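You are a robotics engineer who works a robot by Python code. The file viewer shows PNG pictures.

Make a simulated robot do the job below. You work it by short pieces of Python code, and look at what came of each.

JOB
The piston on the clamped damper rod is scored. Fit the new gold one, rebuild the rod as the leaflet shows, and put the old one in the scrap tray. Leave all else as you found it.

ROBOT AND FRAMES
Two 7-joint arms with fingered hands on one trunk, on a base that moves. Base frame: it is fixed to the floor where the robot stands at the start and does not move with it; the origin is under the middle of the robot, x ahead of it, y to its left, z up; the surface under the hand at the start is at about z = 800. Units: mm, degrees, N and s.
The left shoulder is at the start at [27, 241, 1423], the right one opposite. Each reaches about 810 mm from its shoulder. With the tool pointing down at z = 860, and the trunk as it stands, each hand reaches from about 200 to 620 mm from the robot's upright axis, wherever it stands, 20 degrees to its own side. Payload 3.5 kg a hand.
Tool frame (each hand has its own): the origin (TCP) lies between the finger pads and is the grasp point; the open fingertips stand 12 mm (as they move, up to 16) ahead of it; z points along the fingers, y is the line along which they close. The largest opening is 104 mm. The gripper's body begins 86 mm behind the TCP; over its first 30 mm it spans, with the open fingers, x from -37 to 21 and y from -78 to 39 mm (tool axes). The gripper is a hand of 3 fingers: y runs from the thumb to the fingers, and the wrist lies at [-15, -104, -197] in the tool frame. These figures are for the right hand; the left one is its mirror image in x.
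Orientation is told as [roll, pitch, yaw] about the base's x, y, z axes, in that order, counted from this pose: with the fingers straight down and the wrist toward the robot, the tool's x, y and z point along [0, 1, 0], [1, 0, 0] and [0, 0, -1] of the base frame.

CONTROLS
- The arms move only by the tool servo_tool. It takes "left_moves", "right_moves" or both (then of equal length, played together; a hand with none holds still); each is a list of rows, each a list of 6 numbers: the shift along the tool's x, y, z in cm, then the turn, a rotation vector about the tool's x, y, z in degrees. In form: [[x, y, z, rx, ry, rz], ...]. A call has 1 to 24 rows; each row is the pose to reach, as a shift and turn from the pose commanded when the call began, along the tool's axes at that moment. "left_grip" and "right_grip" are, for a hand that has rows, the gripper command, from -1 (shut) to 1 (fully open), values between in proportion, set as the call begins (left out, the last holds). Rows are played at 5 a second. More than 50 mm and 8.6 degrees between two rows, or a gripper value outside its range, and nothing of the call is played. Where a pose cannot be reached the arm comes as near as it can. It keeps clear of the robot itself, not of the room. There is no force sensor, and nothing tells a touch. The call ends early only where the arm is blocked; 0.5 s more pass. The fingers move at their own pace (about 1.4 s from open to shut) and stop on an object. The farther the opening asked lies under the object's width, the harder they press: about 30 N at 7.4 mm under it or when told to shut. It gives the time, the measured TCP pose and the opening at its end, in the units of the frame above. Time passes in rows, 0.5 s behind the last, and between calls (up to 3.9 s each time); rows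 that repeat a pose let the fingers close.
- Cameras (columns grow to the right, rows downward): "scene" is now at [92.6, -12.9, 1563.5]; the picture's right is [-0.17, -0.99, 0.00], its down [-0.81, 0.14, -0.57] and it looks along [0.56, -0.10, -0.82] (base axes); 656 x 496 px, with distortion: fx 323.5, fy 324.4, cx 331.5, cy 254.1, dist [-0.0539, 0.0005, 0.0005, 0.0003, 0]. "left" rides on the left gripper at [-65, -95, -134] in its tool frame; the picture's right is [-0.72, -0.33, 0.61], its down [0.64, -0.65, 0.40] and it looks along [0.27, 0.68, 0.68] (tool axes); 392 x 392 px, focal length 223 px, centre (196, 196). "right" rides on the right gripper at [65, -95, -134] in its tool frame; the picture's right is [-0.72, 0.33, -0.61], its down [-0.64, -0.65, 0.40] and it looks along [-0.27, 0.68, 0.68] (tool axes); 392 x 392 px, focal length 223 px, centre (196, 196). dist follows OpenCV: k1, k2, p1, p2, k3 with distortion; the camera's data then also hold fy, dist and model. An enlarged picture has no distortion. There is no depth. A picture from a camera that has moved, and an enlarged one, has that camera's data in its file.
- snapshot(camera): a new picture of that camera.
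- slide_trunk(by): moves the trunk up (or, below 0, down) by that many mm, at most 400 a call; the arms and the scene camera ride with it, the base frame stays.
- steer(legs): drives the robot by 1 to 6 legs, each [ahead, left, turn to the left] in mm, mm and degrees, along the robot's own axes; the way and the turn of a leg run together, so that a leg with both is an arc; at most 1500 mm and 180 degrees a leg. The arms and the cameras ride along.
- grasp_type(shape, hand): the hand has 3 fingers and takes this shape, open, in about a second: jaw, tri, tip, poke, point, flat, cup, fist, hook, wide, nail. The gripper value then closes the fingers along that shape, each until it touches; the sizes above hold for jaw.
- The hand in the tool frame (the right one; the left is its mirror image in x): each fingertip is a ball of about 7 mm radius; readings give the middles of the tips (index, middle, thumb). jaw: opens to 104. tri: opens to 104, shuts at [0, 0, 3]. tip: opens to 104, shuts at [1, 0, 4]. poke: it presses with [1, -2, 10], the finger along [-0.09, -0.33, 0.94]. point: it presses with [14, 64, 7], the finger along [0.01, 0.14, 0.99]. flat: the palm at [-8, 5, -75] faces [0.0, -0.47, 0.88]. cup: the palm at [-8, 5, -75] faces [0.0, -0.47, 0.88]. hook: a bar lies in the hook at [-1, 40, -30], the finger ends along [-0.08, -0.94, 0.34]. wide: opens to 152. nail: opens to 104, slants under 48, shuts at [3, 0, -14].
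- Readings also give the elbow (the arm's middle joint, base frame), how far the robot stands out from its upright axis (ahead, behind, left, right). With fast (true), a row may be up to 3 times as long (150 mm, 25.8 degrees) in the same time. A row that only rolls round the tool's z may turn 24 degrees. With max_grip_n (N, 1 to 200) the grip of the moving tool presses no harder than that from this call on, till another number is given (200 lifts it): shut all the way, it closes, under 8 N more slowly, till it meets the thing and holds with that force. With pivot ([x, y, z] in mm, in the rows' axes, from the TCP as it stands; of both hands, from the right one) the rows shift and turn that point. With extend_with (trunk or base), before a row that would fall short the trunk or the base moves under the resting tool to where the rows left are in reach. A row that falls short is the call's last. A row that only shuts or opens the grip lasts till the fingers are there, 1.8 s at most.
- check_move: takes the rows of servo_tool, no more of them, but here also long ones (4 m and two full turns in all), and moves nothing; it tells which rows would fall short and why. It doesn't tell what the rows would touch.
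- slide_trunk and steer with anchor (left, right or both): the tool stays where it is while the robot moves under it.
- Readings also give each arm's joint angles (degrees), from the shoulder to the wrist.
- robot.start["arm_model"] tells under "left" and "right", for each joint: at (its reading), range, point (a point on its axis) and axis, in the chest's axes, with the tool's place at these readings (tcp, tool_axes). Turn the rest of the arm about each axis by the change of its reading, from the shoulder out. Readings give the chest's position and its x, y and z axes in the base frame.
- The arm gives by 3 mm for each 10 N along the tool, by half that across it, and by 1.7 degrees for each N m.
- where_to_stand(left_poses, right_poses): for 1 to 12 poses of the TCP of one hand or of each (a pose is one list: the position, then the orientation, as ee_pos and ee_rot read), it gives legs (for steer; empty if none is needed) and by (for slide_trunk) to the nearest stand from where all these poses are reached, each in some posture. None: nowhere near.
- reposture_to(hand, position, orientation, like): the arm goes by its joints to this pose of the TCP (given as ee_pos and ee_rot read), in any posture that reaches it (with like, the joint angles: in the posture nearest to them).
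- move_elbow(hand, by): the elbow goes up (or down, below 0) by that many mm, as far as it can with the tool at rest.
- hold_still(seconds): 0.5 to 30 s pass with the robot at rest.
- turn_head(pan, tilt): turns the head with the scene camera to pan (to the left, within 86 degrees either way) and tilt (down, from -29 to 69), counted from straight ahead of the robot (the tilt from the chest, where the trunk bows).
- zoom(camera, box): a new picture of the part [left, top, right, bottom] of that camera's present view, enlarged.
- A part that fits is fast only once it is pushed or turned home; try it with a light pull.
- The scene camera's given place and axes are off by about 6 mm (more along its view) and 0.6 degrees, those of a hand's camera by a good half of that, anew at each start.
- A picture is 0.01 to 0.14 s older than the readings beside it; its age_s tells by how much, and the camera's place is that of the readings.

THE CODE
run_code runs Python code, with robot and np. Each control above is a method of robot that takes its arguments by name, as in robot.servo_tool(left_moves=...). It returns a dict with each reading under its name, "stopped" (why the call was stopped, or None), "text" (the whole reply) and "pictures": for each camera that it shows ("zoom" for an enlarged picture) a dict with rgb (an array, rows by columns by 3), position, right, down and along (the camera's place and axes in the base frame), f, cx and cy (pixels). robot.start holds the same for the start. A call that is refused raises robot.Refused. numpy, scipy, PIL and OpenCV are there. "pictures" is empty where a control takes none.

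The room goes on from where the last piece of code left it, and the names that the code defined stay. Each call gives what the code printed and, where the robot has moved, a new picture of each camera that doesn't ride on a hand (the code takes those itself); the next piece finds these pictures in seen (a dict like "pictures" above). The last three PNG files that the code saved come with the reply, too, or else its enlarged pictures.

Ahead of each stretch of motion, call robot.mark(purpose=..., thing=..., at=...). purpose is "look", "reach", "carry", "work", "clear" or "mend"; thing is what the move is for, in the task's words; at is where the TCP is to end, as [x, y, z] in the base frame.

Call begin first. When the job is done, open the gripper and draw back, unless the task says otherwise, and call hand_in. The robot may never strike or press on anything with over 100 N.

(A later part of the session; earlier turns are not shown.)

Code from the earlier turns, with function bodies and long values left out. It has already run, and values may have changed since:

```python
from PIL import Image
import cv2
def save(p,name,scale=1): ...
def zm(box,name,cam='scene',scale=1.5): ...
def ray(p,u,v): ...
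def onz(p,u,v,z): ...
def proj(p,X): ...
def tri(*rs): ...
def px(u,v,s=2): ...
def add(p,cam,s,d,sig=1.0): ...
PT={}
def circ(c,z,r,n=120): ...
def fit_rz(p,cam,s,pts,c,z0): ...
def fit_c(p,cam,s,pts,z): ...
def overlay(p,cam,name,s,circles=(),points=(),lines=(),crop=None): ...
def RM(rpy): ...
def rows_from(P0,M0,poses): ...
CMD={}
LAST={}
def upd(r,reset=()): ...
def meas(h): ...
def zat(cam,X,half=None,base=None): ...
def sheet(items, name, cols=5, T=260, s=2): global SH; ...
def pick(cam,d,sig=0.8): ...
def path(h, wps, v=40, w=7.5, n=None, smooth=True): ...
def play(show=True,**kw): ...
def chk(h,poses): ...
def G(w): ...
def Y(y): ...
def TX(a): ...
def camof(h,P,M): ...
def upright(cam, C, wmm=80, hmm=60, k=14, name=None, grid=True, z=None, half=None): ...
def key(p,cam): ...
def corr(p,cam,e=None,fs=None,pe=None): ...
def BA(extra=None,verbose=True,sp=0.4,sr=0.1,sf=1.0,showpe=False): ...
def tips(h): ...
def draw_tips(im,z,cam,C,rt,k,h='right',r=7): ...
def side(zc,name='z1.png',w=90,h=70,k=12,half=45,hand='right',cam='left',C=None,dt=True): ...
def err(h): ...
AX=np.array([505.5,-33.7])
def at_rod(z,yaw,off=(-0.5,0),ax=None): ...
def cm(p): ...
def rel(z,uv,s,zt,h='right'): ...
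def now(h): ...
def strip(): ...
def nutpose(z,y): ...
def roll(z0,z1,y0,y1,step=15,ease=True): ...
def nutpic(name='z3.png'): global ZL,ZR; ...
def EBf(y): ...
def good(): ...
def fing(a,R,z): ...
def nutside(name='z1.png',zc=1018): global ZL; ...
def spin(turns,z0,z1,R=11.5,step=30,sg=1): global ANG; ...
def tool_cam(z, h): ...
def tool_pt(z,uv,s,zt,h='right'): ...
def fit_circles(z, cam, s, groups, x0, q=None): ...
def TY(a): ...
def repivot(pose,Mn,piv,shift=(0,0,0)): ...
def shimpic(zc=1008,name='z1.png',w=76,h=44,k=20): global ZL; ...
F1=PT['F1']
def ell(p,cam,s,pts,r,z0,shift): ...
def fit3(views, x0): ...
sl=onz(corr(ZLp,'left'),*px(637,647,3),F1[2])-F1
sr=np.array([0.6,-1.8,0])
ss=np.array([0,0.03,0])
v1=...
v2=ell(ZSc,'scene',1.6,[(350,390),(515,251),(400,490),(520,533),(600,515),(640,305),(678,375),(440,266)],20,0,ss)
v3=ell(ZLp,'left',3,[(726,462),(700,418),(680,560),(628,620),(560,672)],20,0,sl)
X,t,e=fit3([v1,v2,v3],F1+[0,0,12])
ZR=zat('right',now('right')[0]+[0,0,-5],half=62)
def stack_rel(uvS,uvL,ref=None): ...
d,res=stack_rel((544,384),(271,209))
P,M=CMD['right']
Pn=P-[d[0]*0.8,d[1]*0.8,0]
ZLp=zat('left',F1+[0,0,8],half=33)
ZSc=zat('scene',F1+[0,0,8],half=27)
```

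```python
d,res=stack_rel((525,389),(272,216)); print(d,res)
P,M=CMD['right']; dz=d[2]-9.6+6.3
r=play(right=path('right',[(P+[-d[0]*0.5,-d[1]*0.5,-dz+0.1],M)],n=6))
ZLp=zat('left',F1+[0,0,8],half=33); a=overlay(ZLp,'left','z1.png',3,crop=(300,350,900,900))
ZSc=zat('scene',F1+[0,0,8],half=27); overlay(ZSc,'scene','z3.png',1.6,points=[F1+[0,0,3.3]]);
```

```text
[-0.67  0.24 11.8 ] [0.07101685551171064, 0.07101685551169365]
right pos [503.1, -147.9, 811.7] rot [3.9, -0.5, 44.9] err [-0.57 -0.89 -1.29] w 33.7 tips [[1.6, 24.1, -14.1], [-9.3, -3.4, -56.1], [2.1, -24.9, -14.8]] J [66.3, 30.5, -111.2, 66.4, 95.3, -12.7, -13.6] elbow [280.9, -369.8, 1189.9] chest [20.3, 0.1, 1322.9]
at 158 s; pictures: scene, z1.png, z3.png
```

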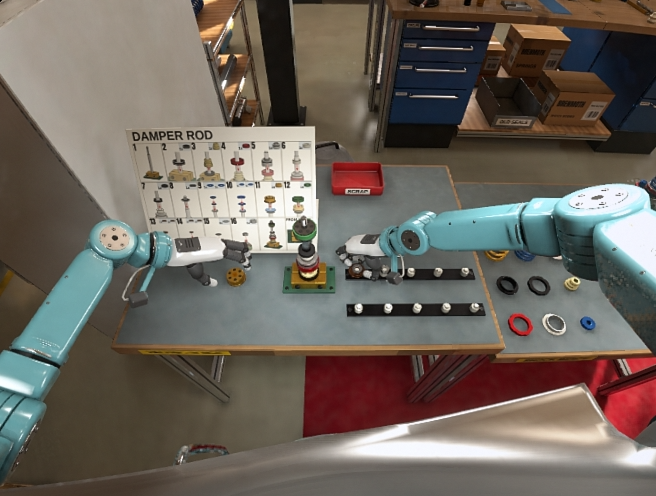

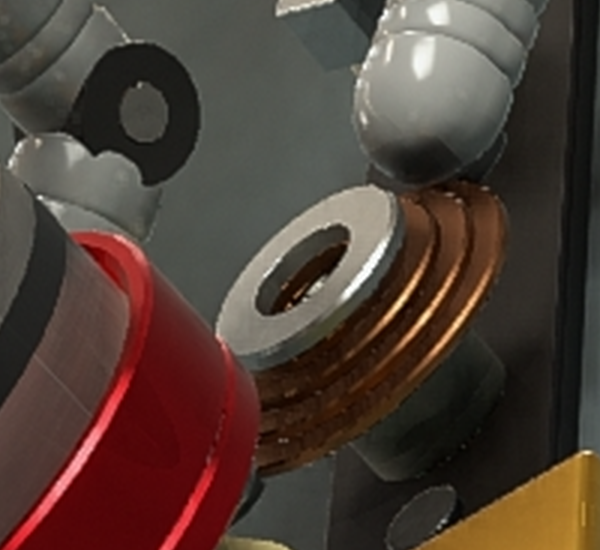

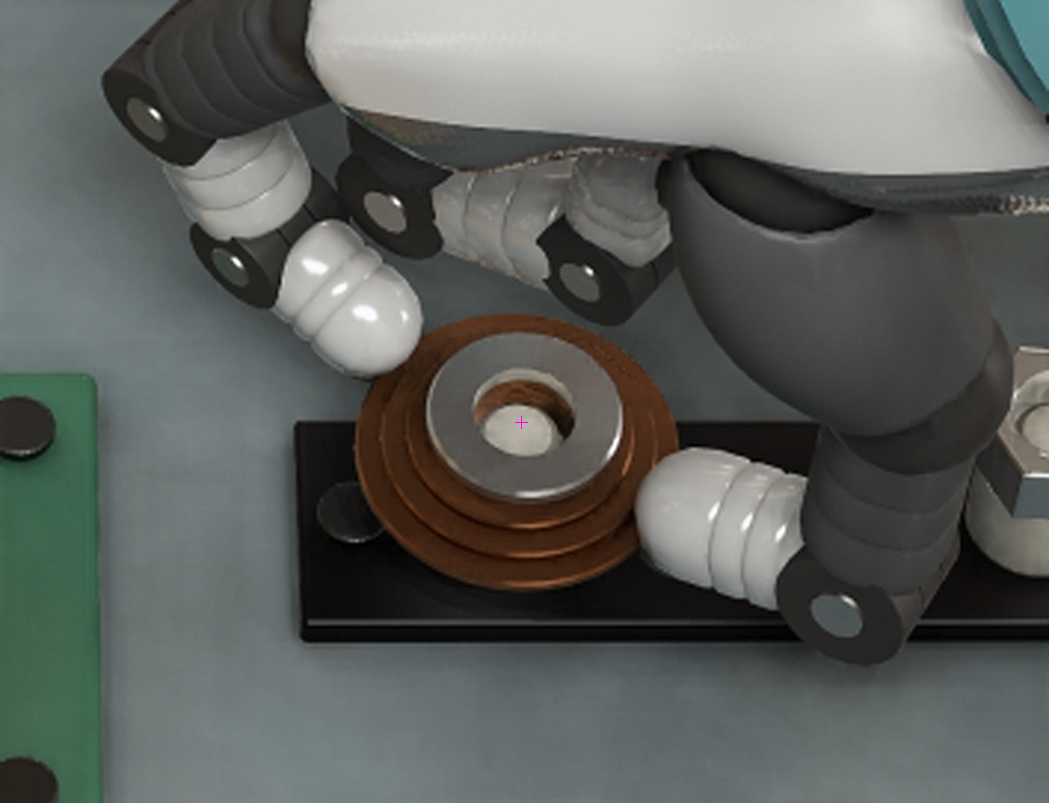

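```python
d,res=stack_rel((525,415),(310,271)); print(d,res)
P,M=CMD['right']; dz=float(np.clip(d[2]-3.3,0,1.5))
r=play(right=[(P+[0,0,-dz],M)])
STACK_DOWN=CMD['right']
robot.mark(purpose='clear',thing='washer and brown shims',at=list(P+[0,0,40]))
r=play(right=[CMD['right']]*2+path('right',[(P+[0,0,40],M)],v=14),right_grip=G(46))
ZLp=zat('left',F1+[0,0,8],half=33); a=overlay(ZLp,'left','z1.png',3,crop=(300,350,900,900))
ZSc=zat('scene',F1+[0,0,8],half=27); overlay(ZSc,'scene','z3.png',1.6,points=[F1+[0,0,3.3]]);
```

```text
[ 0.51 -0.62  3.76] [0.05104784148400656, 0.05104784148382576]
right pos [503.5, -147.7, 811.9] rot [3.9, -0.5, 44.9] err [-0.17 -0.69 -0.62] w 33.0 tips [[1.8, 23.2, -14.3], [-9.3, -3.4, -56.1], [1.7, -24.5, -13.2]] J [66.3, 30.4, -111.1, 66.3, 95.4, -12.8, -13.7] elbow [280.9, -369.8, 1189.9] chest [20.1, 0.2, 1323.0]
right pos [503.7, -147.7, 851.8] rot [3.9, -0.6, 44.9] err [ 0.03 -0.69 -1.19] w 44.9 tips [[0.9, 29.9, -14.5], [-8.7, -3.7, -47.6], [0.6, -31.7, -14.0]] J [73.6, 33.6, -115.3, 75.4, 83.7, -13.9, 2.7] elbow [287.0, -386.2, 1223.9] chest [20.3, 0.2, 1322.9]
at 161 s; pictures: scene, z1.png, z3.png
```

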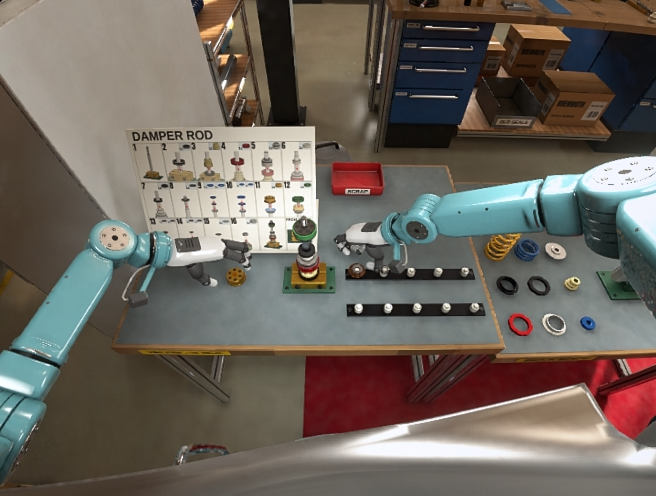

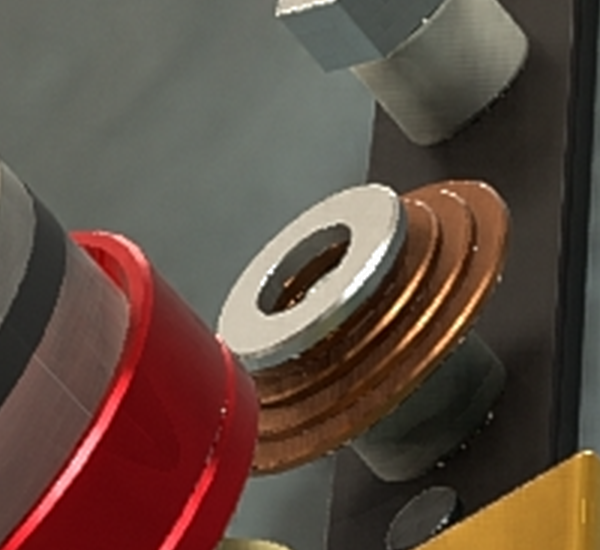

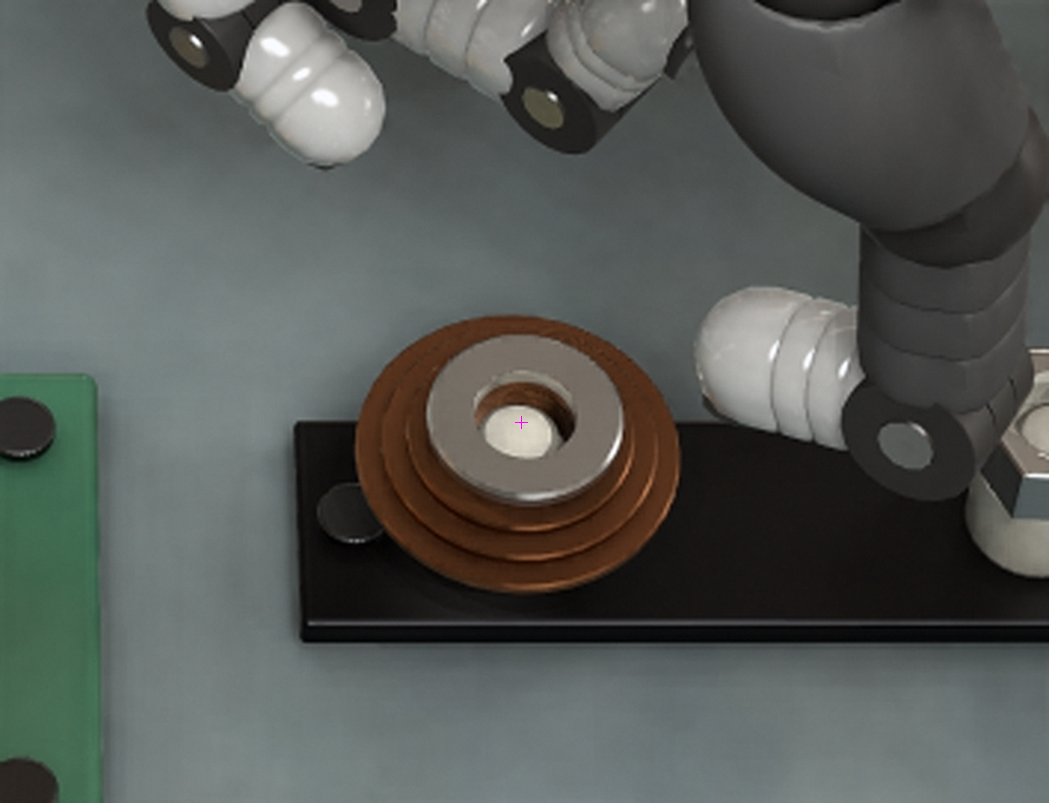

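```python
robot.mark(purpose='reach',thing='green band',at=[505.5,-33.7,997])
r=robot.grasp_type(shape='tri',hand='right'); upd(r)
def rodpose(z,y,off,e=(0.4,-1.0,-0.9)):
    M=Y(y); return (np.array([*AX,z])-M@[off[0],off[1],0]-np.array(e),M)
P,M=CMD['right']
r=play(right=path('right',[([502,-140,990],Y(36)),([505,-85,1056],Y(26)),rodpose(1050,21,(-0.3,0.5)),rodpose(997,21,(-0.3,0.5))],v=34),right_grip=G(58))
side(1000,'z1.png',w=100,h=60,k=14,half=50)
ZR=zat('right',now('right')[0],half=70); a1=overlay(ZR,'right','z2.png',2.5,points=[PT['rod']])
```

```text
right pos [503.7, -32.1, 995.2] rot [0.1, 0.0, 20.9] err [-0.83  0.5  -2.7 ] w 57.8 tips [[7.5, 36.8, 3.6], [-8.5, 36.1, 3.7], [0.4, -36.0, 2.5]] J [84.4, 23.8, -103.4, 97.8, 43.4, -57.1, 70.8] elbow [320.5, -335.5, 1272.3] chest [20.4, 0.1, 1322.4]
at 165 s; pictures: scene, z1.png, z2.png
```

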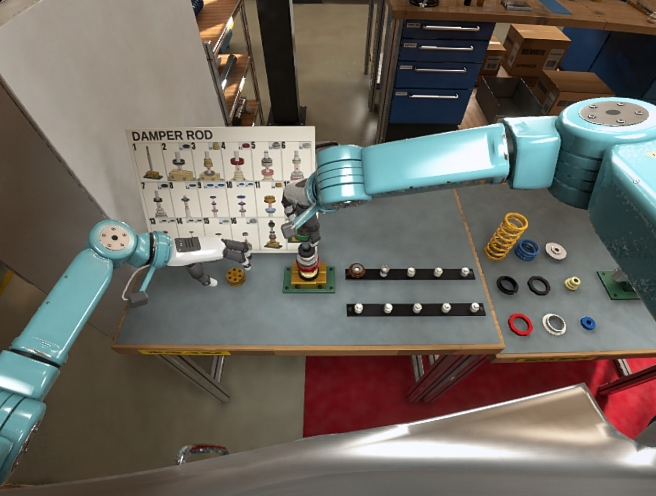

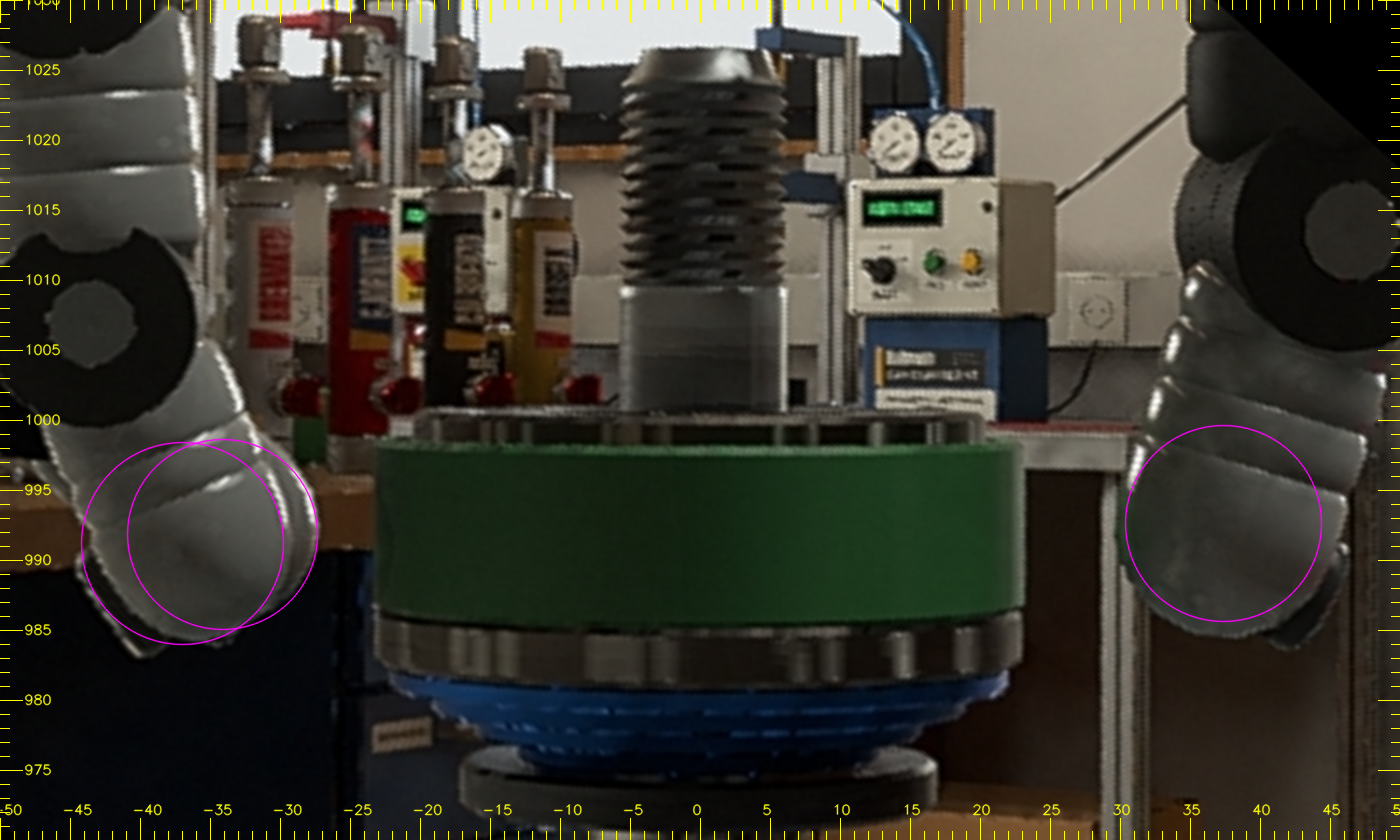

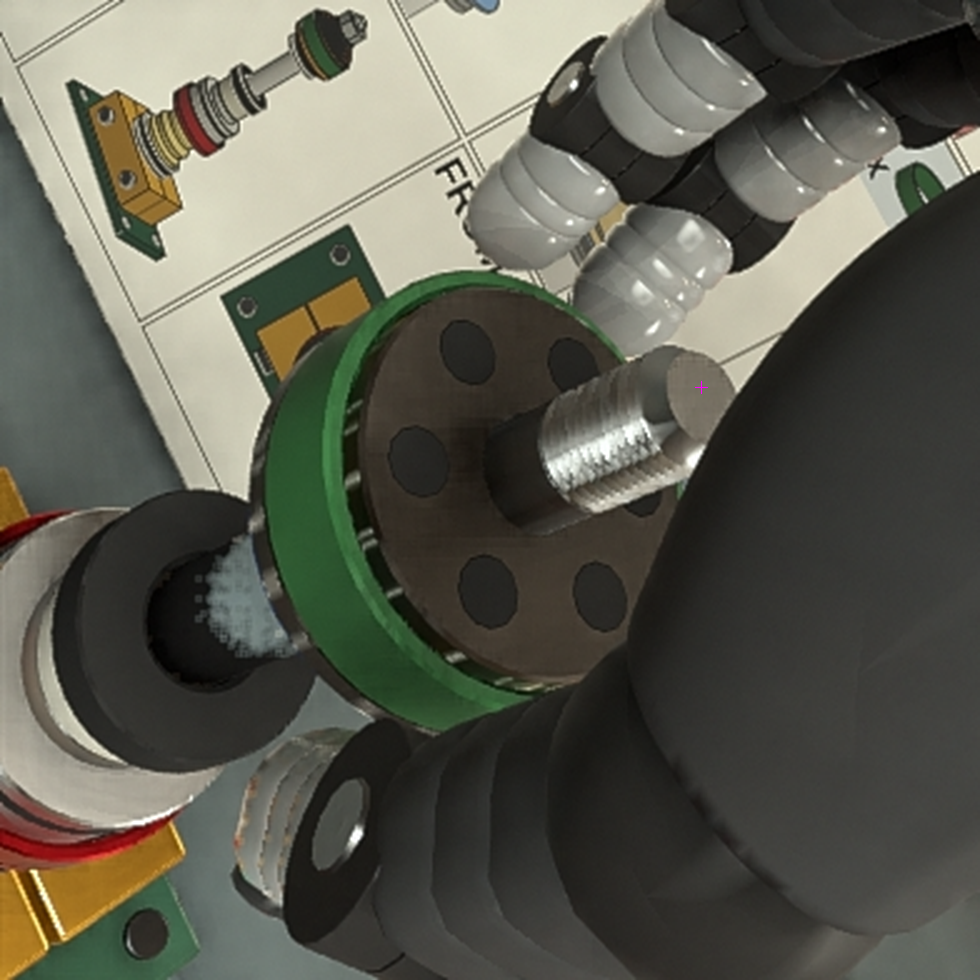

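```python
t=tool_pt(ZR,(700,392),2.5,-31.3); print(t)
P,M=CMD['right']; p=(P+M@[np.clip(t[0]+0.4,-2,2),0,0]+[0,0,1.5],M)
r=play(right=[p]*6,right_grip=-1,max_grip_n=3)
a=side(995,None,w=100,h=34,k=14,half=50,dt=False)
robot.mark(purpose='carry',thing='green band',at=[505.5,-33.7,1050])
r=play(right=path('right',[(p[0]+[0,0,7],M)],n=4))
b=side(997,None,w=100,h=38,k=14,half=50,dt=False); Image.fromarray(np.vstack([a,b])).save('z1.png')
```

```text
[ -0.32   1.13 -31.3 ]
right pos [504.2, -32.8, 998.3] rot [0.1, 0.0, 20.9] err [-0.3  -0.27 -1.1 ] w 41.2 tips [[8.8, 27.5, 4.0], [-8.7, 26.9, 4.3], [-0.1, -28.9, 3.2]] J [84.7, 23.9, -103.2, 98.1, 43.8, -57.3, 70.7] elbow [323.3, -338.1, 1274.6] chest [20.5, 0.2, 1322.4]
right pos [503.9, -33.3, 1005.2] rot [0.1, 0.0, 20.9] err [-0.6  -0.77 -1.2 ] w 40.4 tips [[8.8, 27.5, 4.0], [-8.6, 27.9, 3.8], [-0.7, -29.5, 3.3]] J [85.3, 24.3, -102.9, 98.7, 44.5, -57.8, 70.4] elbow [322.0, -339.8, 1277.4] chest [18.3, -0.9, 1322.6]
at 168 s; pictures: scene, z1.png
```

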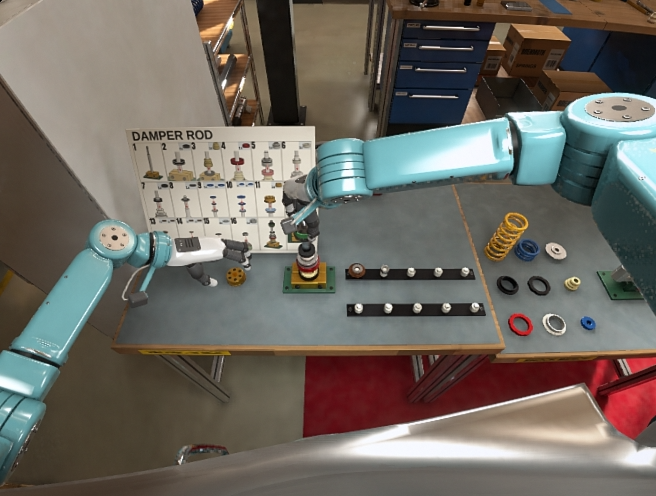

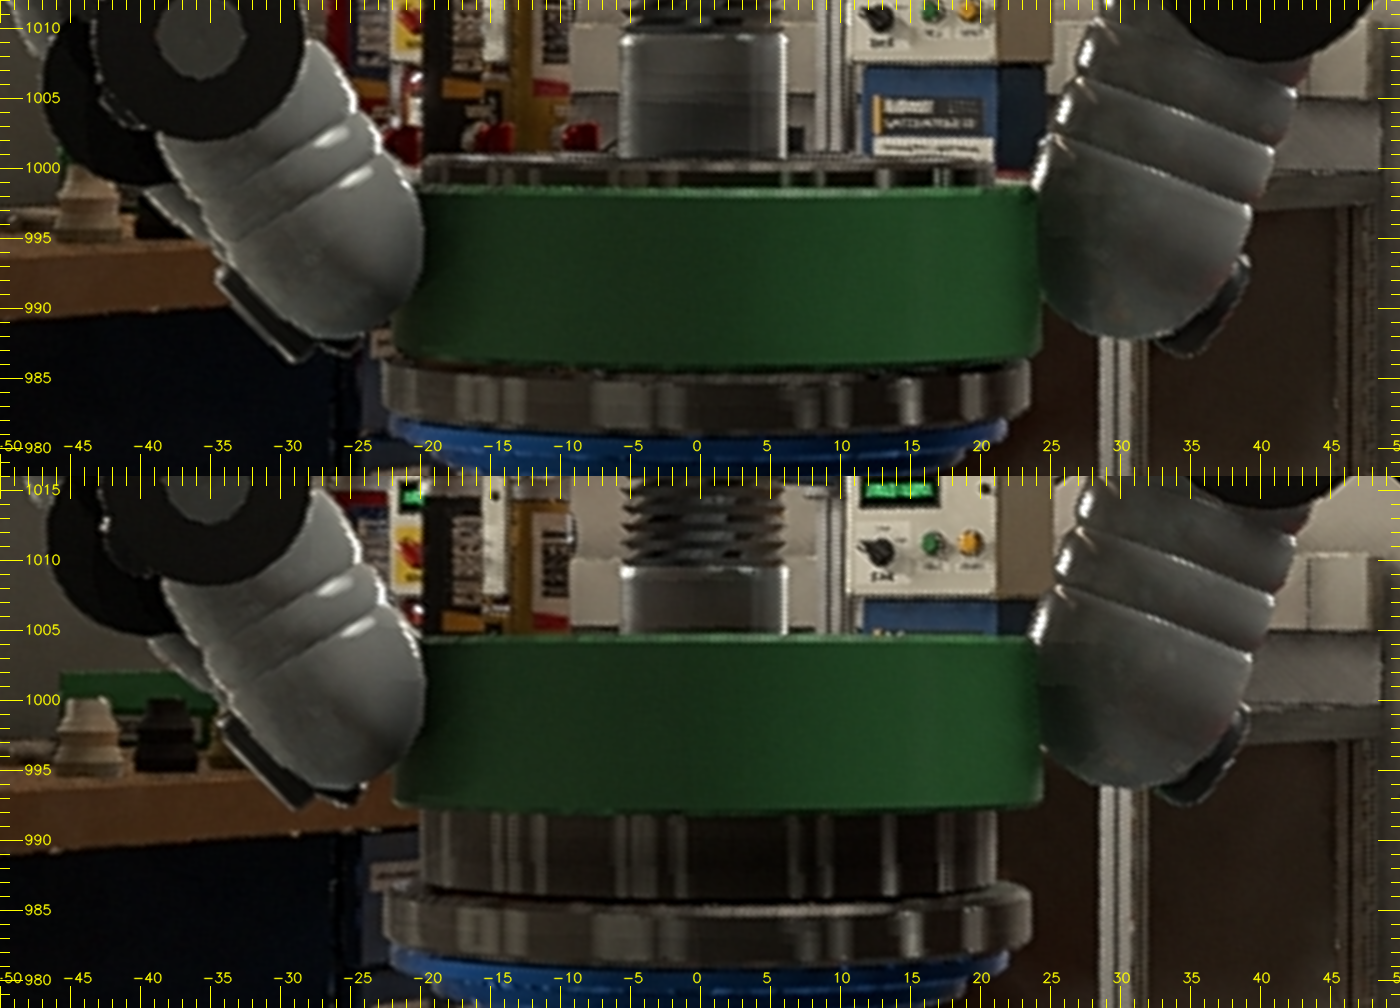

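```python
P,M=CMD['right']; N1=PT['N1']; Mp=Y(35)
tgt=np.array([*N1[:2],822.6])-Mp@[-0.3,0.5,0]-[0.3,-0.8,0]
robot.mark(purpose='carry',thing='green band to a peg',at=list(tgt))
Pu=P+M@[0,0.8,0]
ps=path('right',[(Pu+[0,0,12],M)],n=4)
r=play(right=ps,show=False)
ps=path('right',[(Pu+[0,0,48],M),([470,-85,1050],Y(27)),([415,-126,960],Mp),(tgt+[0,0,30],Mp),(tgt+[0,0,3],Mp)],v=34)
r=play(right=ps)
ZSc=zat('scene',N1,half=30); overlay(ZSc,'scene','z3.png',1.6,circles=[(N1,808.1,23.2)]);
ZLp=zat('left',N1-[0,0,8],half=33); overlay(ZLp,'left','z1.png',2.5,circles=[(N1,808.1,23.2)]);
```

```text
right pos [403.3, -130.4, 823.0] rot [0.1, 0.1, 35.2] err [-3.11 -0.37 -2.6 ] w 40.1 tips [[8.4, 26.4, 4.0], [-8.6, 27.9, 3.8], [0.6, -28.7, 2.9]] J [60.2, 40.6, -108.4, 99.5, 13.1, -35.0, 67.8] elbow [243.3, -413.5, 1180.6] chest [19.3, -0.3, 1323.8]
at 172 s; pictures: scene, z3.png, z1.png
```

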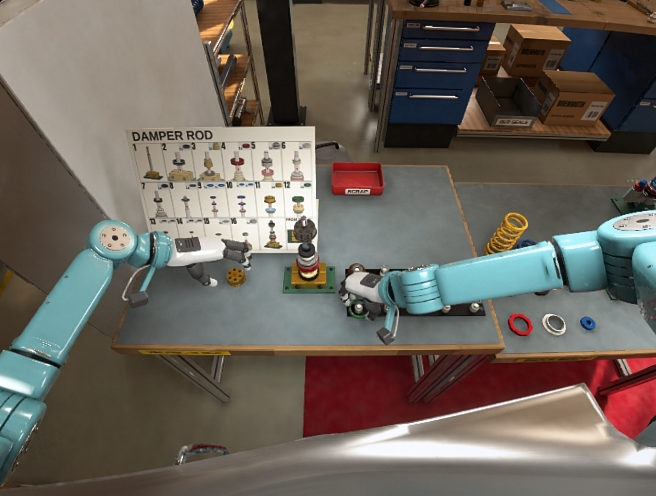

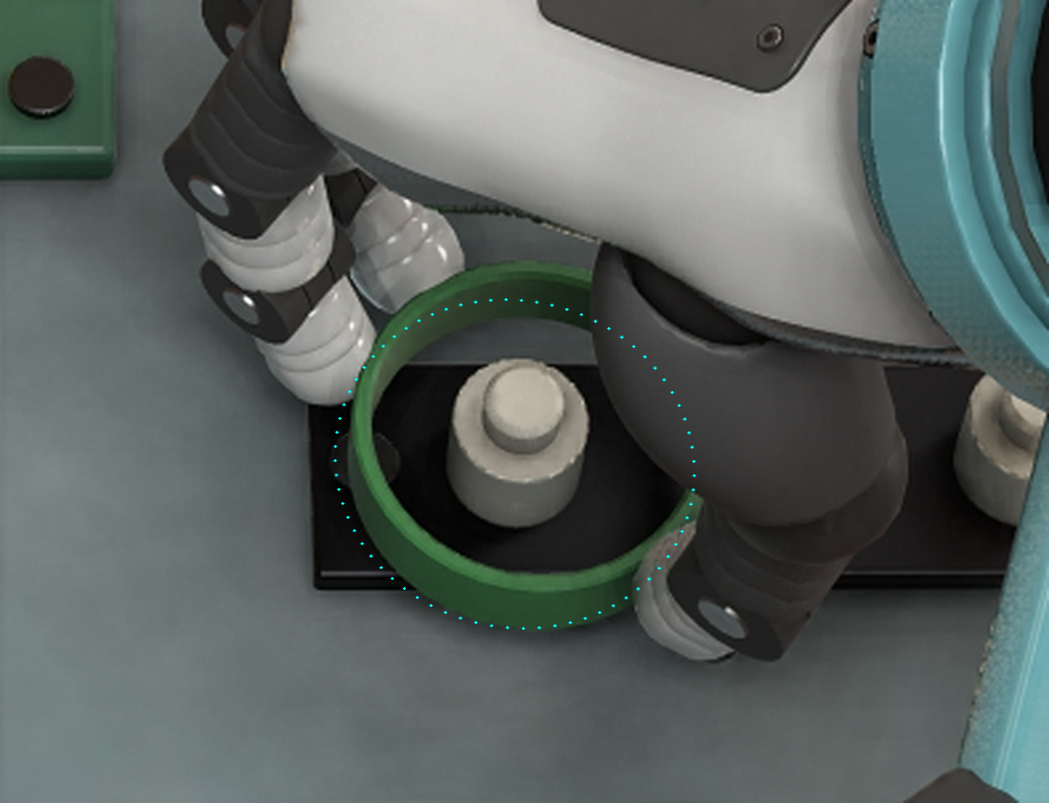

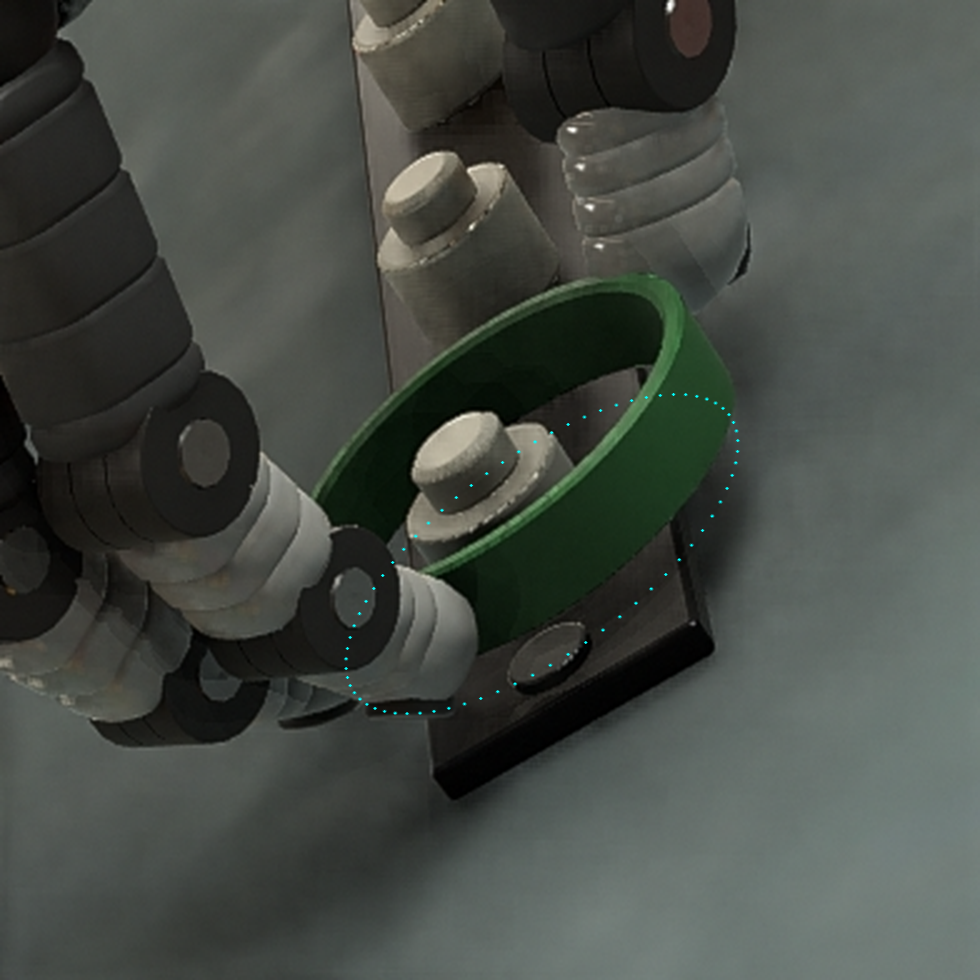

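```python
s=robot.snapshot(camera='scene')['pictures']['scene']
Image.fromarray(cv2.resize(s['rgb'],None,fx=2,fy=2,interpolation=cv2.INTER_CUBIC)).save('s.png')
z=zat('right',[407,-131,815],half=60); Image.fromarray(cv2.resize(z['rgb'],None,fx=2,fy=2,interpolation=cv2.INTER_CUBIC)).save('z1.png')
z=zat('scene',[407,-131,815],half=40); Image.fromarray(cv2.resize(z['rgb'],None,fx=1.5,fy=1.5,interpolation=cv2.INTER_CUBIC)).save('z2.png')
print(LAST)
```

```text
{'stopped': None, 'clock': 172.3, 'left_ee_pos': [488.8, 131.3, 903.1], 'left_ee_rot': [0.1, -15.1, -75.1], 'left_gripper_width': 65.5, 'left_shape': 'jaw', 'left_fingertips': [[-5.7, 39.4, 5.4], [10.7, 38.5, 4.3], [-0.3, -39.9, 2.3]], 'left_joint angles': [32.3, 25.8, -31.4, 73.7, 82.5, -63.2, -68.0], 'left_elbow': [196.6, 357.1, 1091.3], 'right_ee_pos': [403.3, -130.4, 823.0], 'right_ee_rot': [0.1, 0.1, 35.2], 'right_gripper_width': 40.1, 'right_shape': 'tri', 'right_fingertips': [[8.4, 26.4, 4.0], [-8.6, 27.9, 3.8], [0.6, -28.7, 2.9]], 'right_joint angles': [60.2, 40.6, -108.4, 99.5, 13.1, -35.0, 67.8], 'right_elbow': [243.3, -413.5, 1180.6], 'trunk travel left (down, up)': [-417.0, 337.0], 'robot x, y, heading': [2.6, -3.0, 0.1], 'stands out': [524.0, 240.0, 432.0, 488.0], 'chest position': [19.3, -0.3, 1323.8], 'chest axes': [[0.9986, 0.0, -0.0527], [0.0, 1.0, 0.0], [0.0527, 0.0, 0.9986]], 'head pan, tilt': [-9.9, 55.3], "left joints allow a turn about the tool's z of": [70.0, -110.0], "right joints allow a turn about the tool's z of": [180.0, -40.0]}
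at 172 s; pictures: s.png, z1.png, z2.png
```

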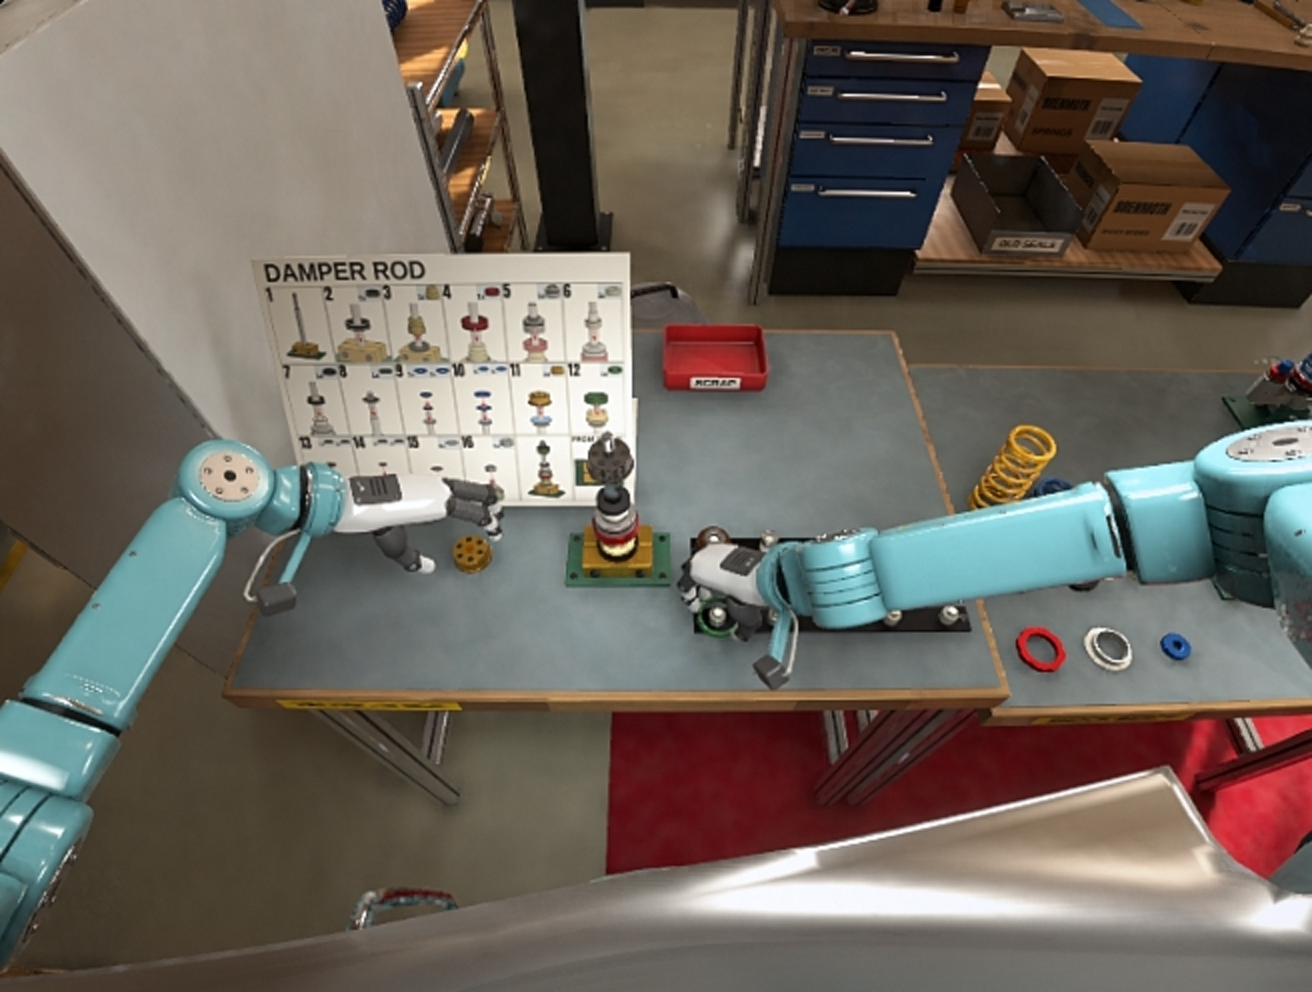

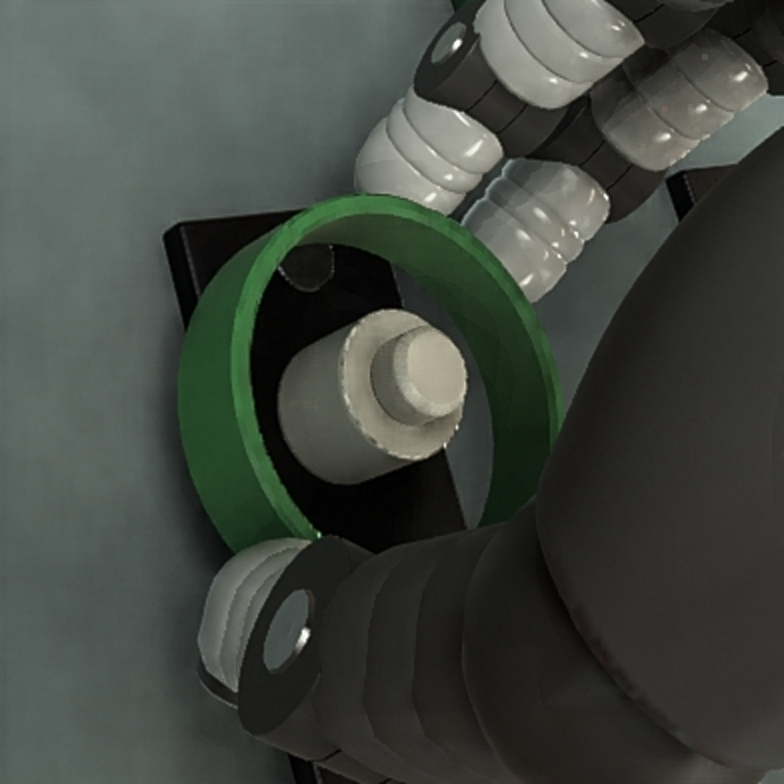

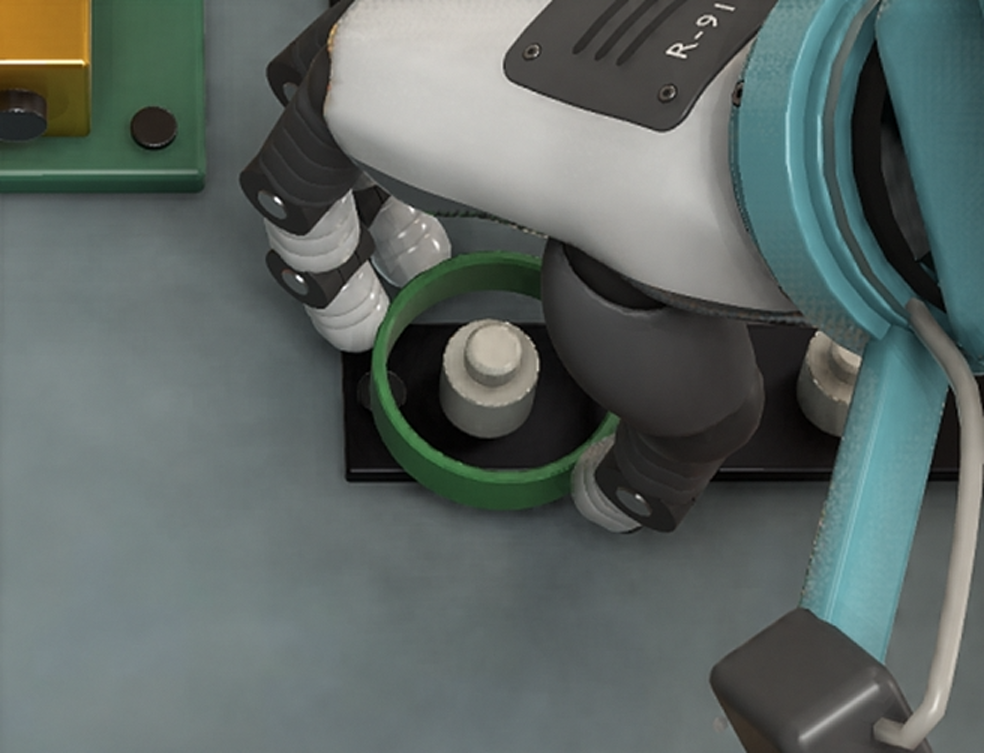

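```python
d=np.array([-0.168,-0.986,0]); P,M=CMD['right']
P1=P+7.3*d; P2=P1-[0,0,2.6]
robot.mark(purpose='carry',thing='green band',at=P2.round(0).tolist())
r=play(right=[(P+3.6*d,M),(P1-[0,0,.5],M),(P2,M)])
BAND_DOWN=(P2.copy(),M.copy())
z=zat('scene',[407,-135,815],half=28); save(z,'z2.png',1.5)
z=zat('left',[407,-138,815],half=33); save(z,'z1.png',2.2)
ZT=zat('scene',[805,-220,820],half=40); save(ZT,'z3.png',1.6)
```

```text
right pos [404.7, -137.9, 821.6] rot [0.1, 0.1, 35.2] err [-0.48 -0.67 -1.4 ] w 40.1 tips [[8.4, 26.4, 4.0], [-8.6, 27.9, 3.8], [0.6, -28.7, 2.9]] J [60.0, 41.6, -108.3, 99.2, 12.7, -33.8, 67.5] elbow [240.2, -421.6, 1181.0] chest [19.3, -0.3, 1323.8]
at 173 s; pictures: scene, z2.png, z1.png, z3.png
```

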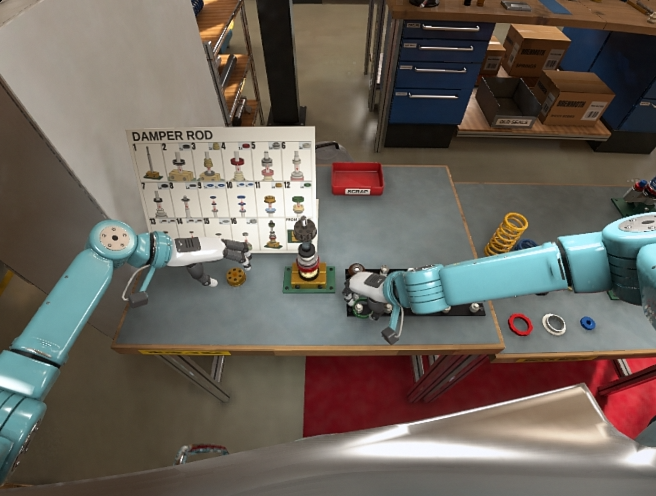

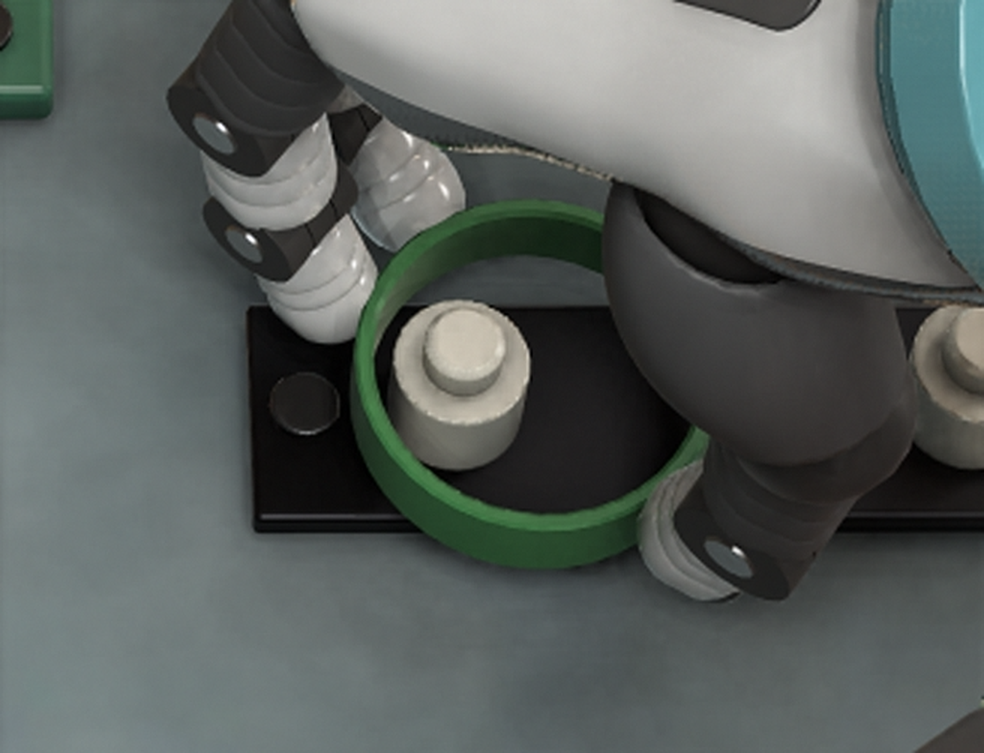

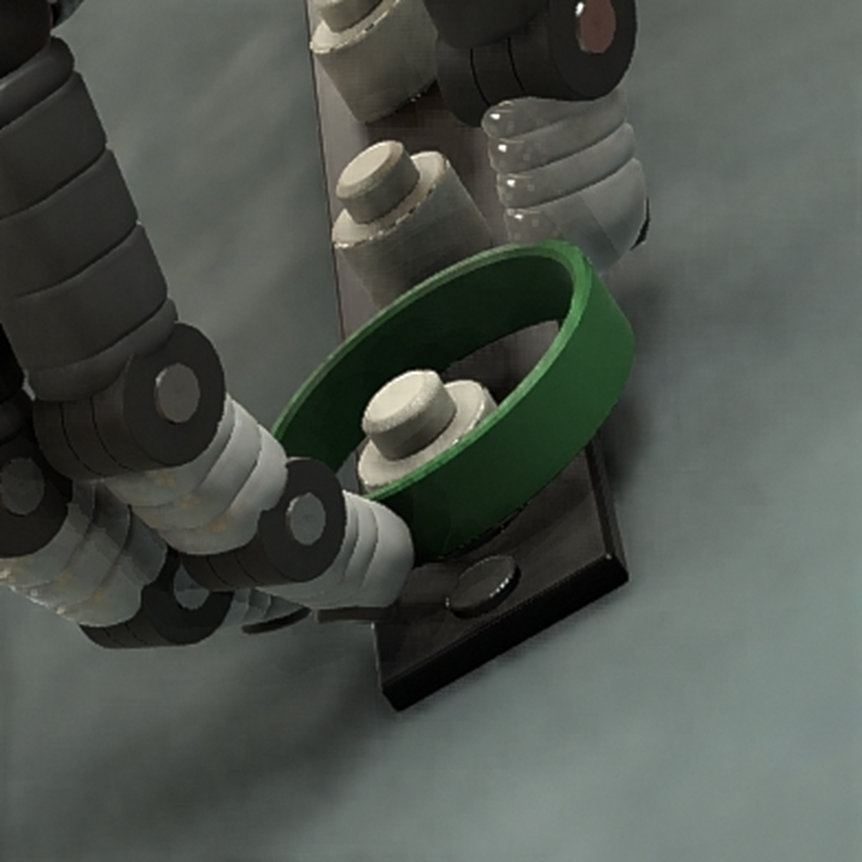

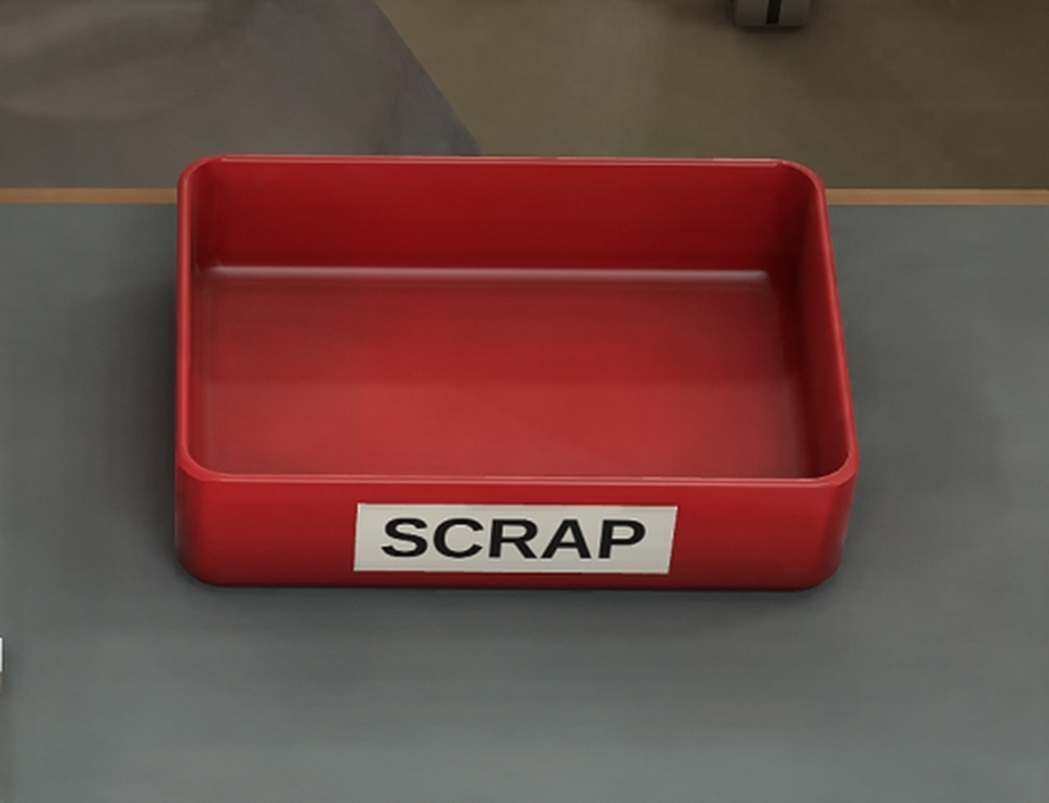

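```python
q=corr(ZT,'scene')
fb=[onz(q,*px(u,v,1.6),803) for u,v in[(220,586),(800,591)]]; print('front bottom',fb)
for zz in (830,835,838,840):
    print(zz,[onz(q,*px(u,v,1.6),zz)[:2].round(0) for u,v in[(225,479),(810,485),(215,155),(780,160),(178,320),(843,325)]])
TR=np.array([803,-217,824.])
for yaw,pit in[(0,0),(20,0),(0,-10),(-15,-10),(0,-20)]:
    print(yaw,pit,robot.where_to_stand(right_poses=[[*TR,0,pit,yaw],[TR[0],TR[1],870,0,pit,yaw]])['text'])
print(RM([0,-20,0])[:,2])
chk('right',[(TR,RM([0,-10,0]))])
am=robot.start['arm_model']['right']; print(am)
```

```text
front bottom [array([ 776.7 , -145.33,  803.  ]), array([ 753.18, -273.22,  803.  ])]
830 [array([ 782., -147.]), array([ 758., -273.]), array([ 890., -164.]), array([ 866., -295.]), array([ 835., -146.]), array([ 808., -294.])]
835 [array([ 777., -146.]), array([ 753., -271.]), array([ 884., -163.]), array([ 860., -293.]), array([ 829., -145.]), array([ 802., -292.])]
838 [array([ 774., -145.]), array([ 750., -270.]), array([ 880., -163.]), array([ 856., -291.]), array([ 826., -144.]), array([ 799., -291.])]
840 [array([ 771., -145.]), array([ 748., -269.]), array([ 878., -162.]), array([ 854., -290.]), array([ 823., -144.]), array([ 797., -290.])]
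0 0 legs: [[150.0, 0.0, 0.0]]
by: -200.0
20 0 legs: [[225.0, 0.0, 0.0]]
by: -100.0
0 -10 legs: [[75.0, 0.0, 0.0]]
by: -300.0
-15 -10 legs: [[75.0, 0.0, 0.0]]
by: -300.0
0 -20 legs: []
by: -400.0
[ 0.34  0.   -0.94]
right hand would fall short: row 1 (row 1: the arm is stretched; short by 160.0 mm and 14.0 degrees; the last pose is in reach with the trunk moved by -300.0 mm; with extend_with the robot looks for a place from which the rows are in reach)
right fingertips at the last pose, as now bent (base frame): [[830.0, -210.0, 823.0], [831.0, -227.0, 823.0], [775.0, -218.0, 814.0]]
{'at': [31.2, 19.4, -10.61, 115.17, 18.13, -103.71, 17.89], 'range': [[-66.0, 170.0], [-23.0, 147.0], [-147.0, 147.0], [2.0, 144.0], [-164.0, 164.0], [-115.0, 115.0], [-172.0, 172.0]], 'point': [[20.0, -173.5, 0.0], [20.0, -240.5, 0.0], [64.2, -270.6, -73.0], [192.4, -335.7, -230.2], [267.6, -315.7, -178.2], [377.8, -259.2, -34.9], [411.7, -259.2, -78.2]], 'axis': [[0.0, -1.0, 0.0], [-0.8553, 0.0, -0.5181], [0.4886, -0.3322, -0.8068], [-0.0117, -0.9271, 0.3747], [0.5818, 0.2984, 0.7566], [0.2419, -0.9517, 0.1894], [0.6165, 0.0, -0.7874]], 'slides': [False, False, False, False, False, False, False], 'tcp': [485.8, -244.1, -230.2], 'tool_axes': [[0.0, 1.0, 0.0], [0.9998, 0.0, 0.0185], [0.0185, 0.0, -0.9998]]}
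at 173 s; pictures: scene
```

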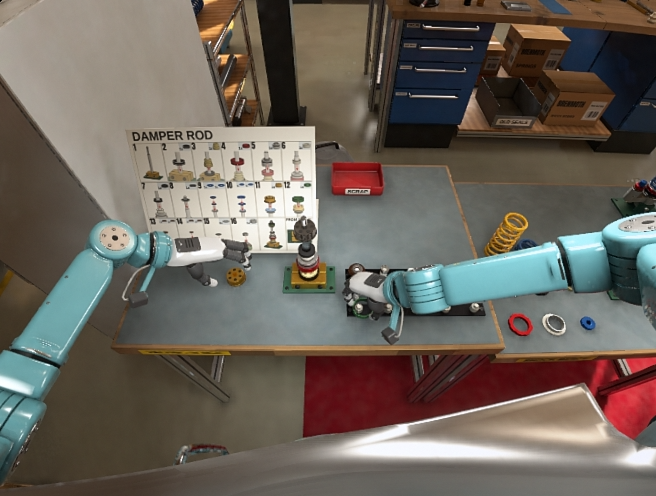

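```python
for X in ([800,-216,826],[795,-216,860]):
  for pit in(-5,-10,-15,-20,-30):
    t=robot.check_move(right_moves=rows_from(*CMD['right'],[(np.array(X,float),RM([0,pit,-5]))]))['text'].split('\n')[0]
    print(X,pit,t[t.find('short by'):][:150])
s=robot.snapshot(camera='scene')['pictures']['scene']; q=corr(s,'scene')
for nm,uv,zz in[('footL',(455,803),0),('footR',(825,803),0),('tabFL',(224,695),803),('tabFR',(1007,692),803),('wall a',(5,440),0),('wall b',(225,655),0),('wall c',(5,160),0),('wall d',(235,425),0)]:
    print(nm,onz(q,*px(*uv,2),zz).round(0))
z=zm([0,0,260,400],'z1.png',scale=1.6)
```

```text
[800, -216, 826] -5 short by 163.0 mm and 16.0 degrees; the last pose is in reach with the trunk moved by -350.0 mm; with extend_with the robot looks for a place from whi
[800, -216, 826] -10 short by 154.0 mm and 16.0 degrees; the last pose is in reach with the trunk moved by -300.0 mm; with extend_with the robot looks for a place from whi
[800, -216, 826] -15 short by 153.0 mm and 16.0 degrees; the last pose is in reach with the trunk moved by -250.0 mm; with extend_with the robot looks for a place from whi
[800, -216, 826] -20 short by 143.0 mm and 16.0 degrees; the last pose is in reach with the trunk moved by -250.0 mm; with extend_with the robot looks for a place from whi
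[800, -216, 826] -30 short by 133.0 mm and 16.0 degrees; the last pose is in reach with the trunk moved by -250.0 mm; with extend_with the robot looks for a place from whi
[795, -216, 860] -5 short by 144.0 mm and 14.0 degrees; the last pose is in reach with the trunk moved by -300.0 mm; with extend_with the robot looks for a place from whi
[795, -216, 860] -10 short by 135.0 mm and 14.0 degrees; the last pose is in reach with the trunk moved by -300.0 mm; with extend_with the robot looks for a place from whi
[795, -216, 860] -15 short by 131.0 mm and 14.0 degrees; the last pose is in reach with the trunk moved by -250.0 mm; with extend_with the robot looks for a place from whi
[795, -216, 860] -20 short by 122.0 mm and 13.0 degrees; the last pose is in reach with the trunk moved by -250.0 mm; with extend_with the robot looks for a place from whi
[795, -216, 860] -30 short by 110.0 mm and 13.0 degrees; the last pose is in reach with the trunk moved by -200.0 mm; with extend_with the robot looks for a place from whi
footL [450. 373.   0.]
footR [ 314. -408.    0.]
tabFL [411. 413. 803.]
tabFR [ 271. -422.  803.]
wall a [1758. 1847.    0.]
wall b [881. 941.   0.]
wall c [3873. 2775.    0.]
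wall d [1676. 1075.    0.]
at 173 s; pictures: scene, z1.png
```

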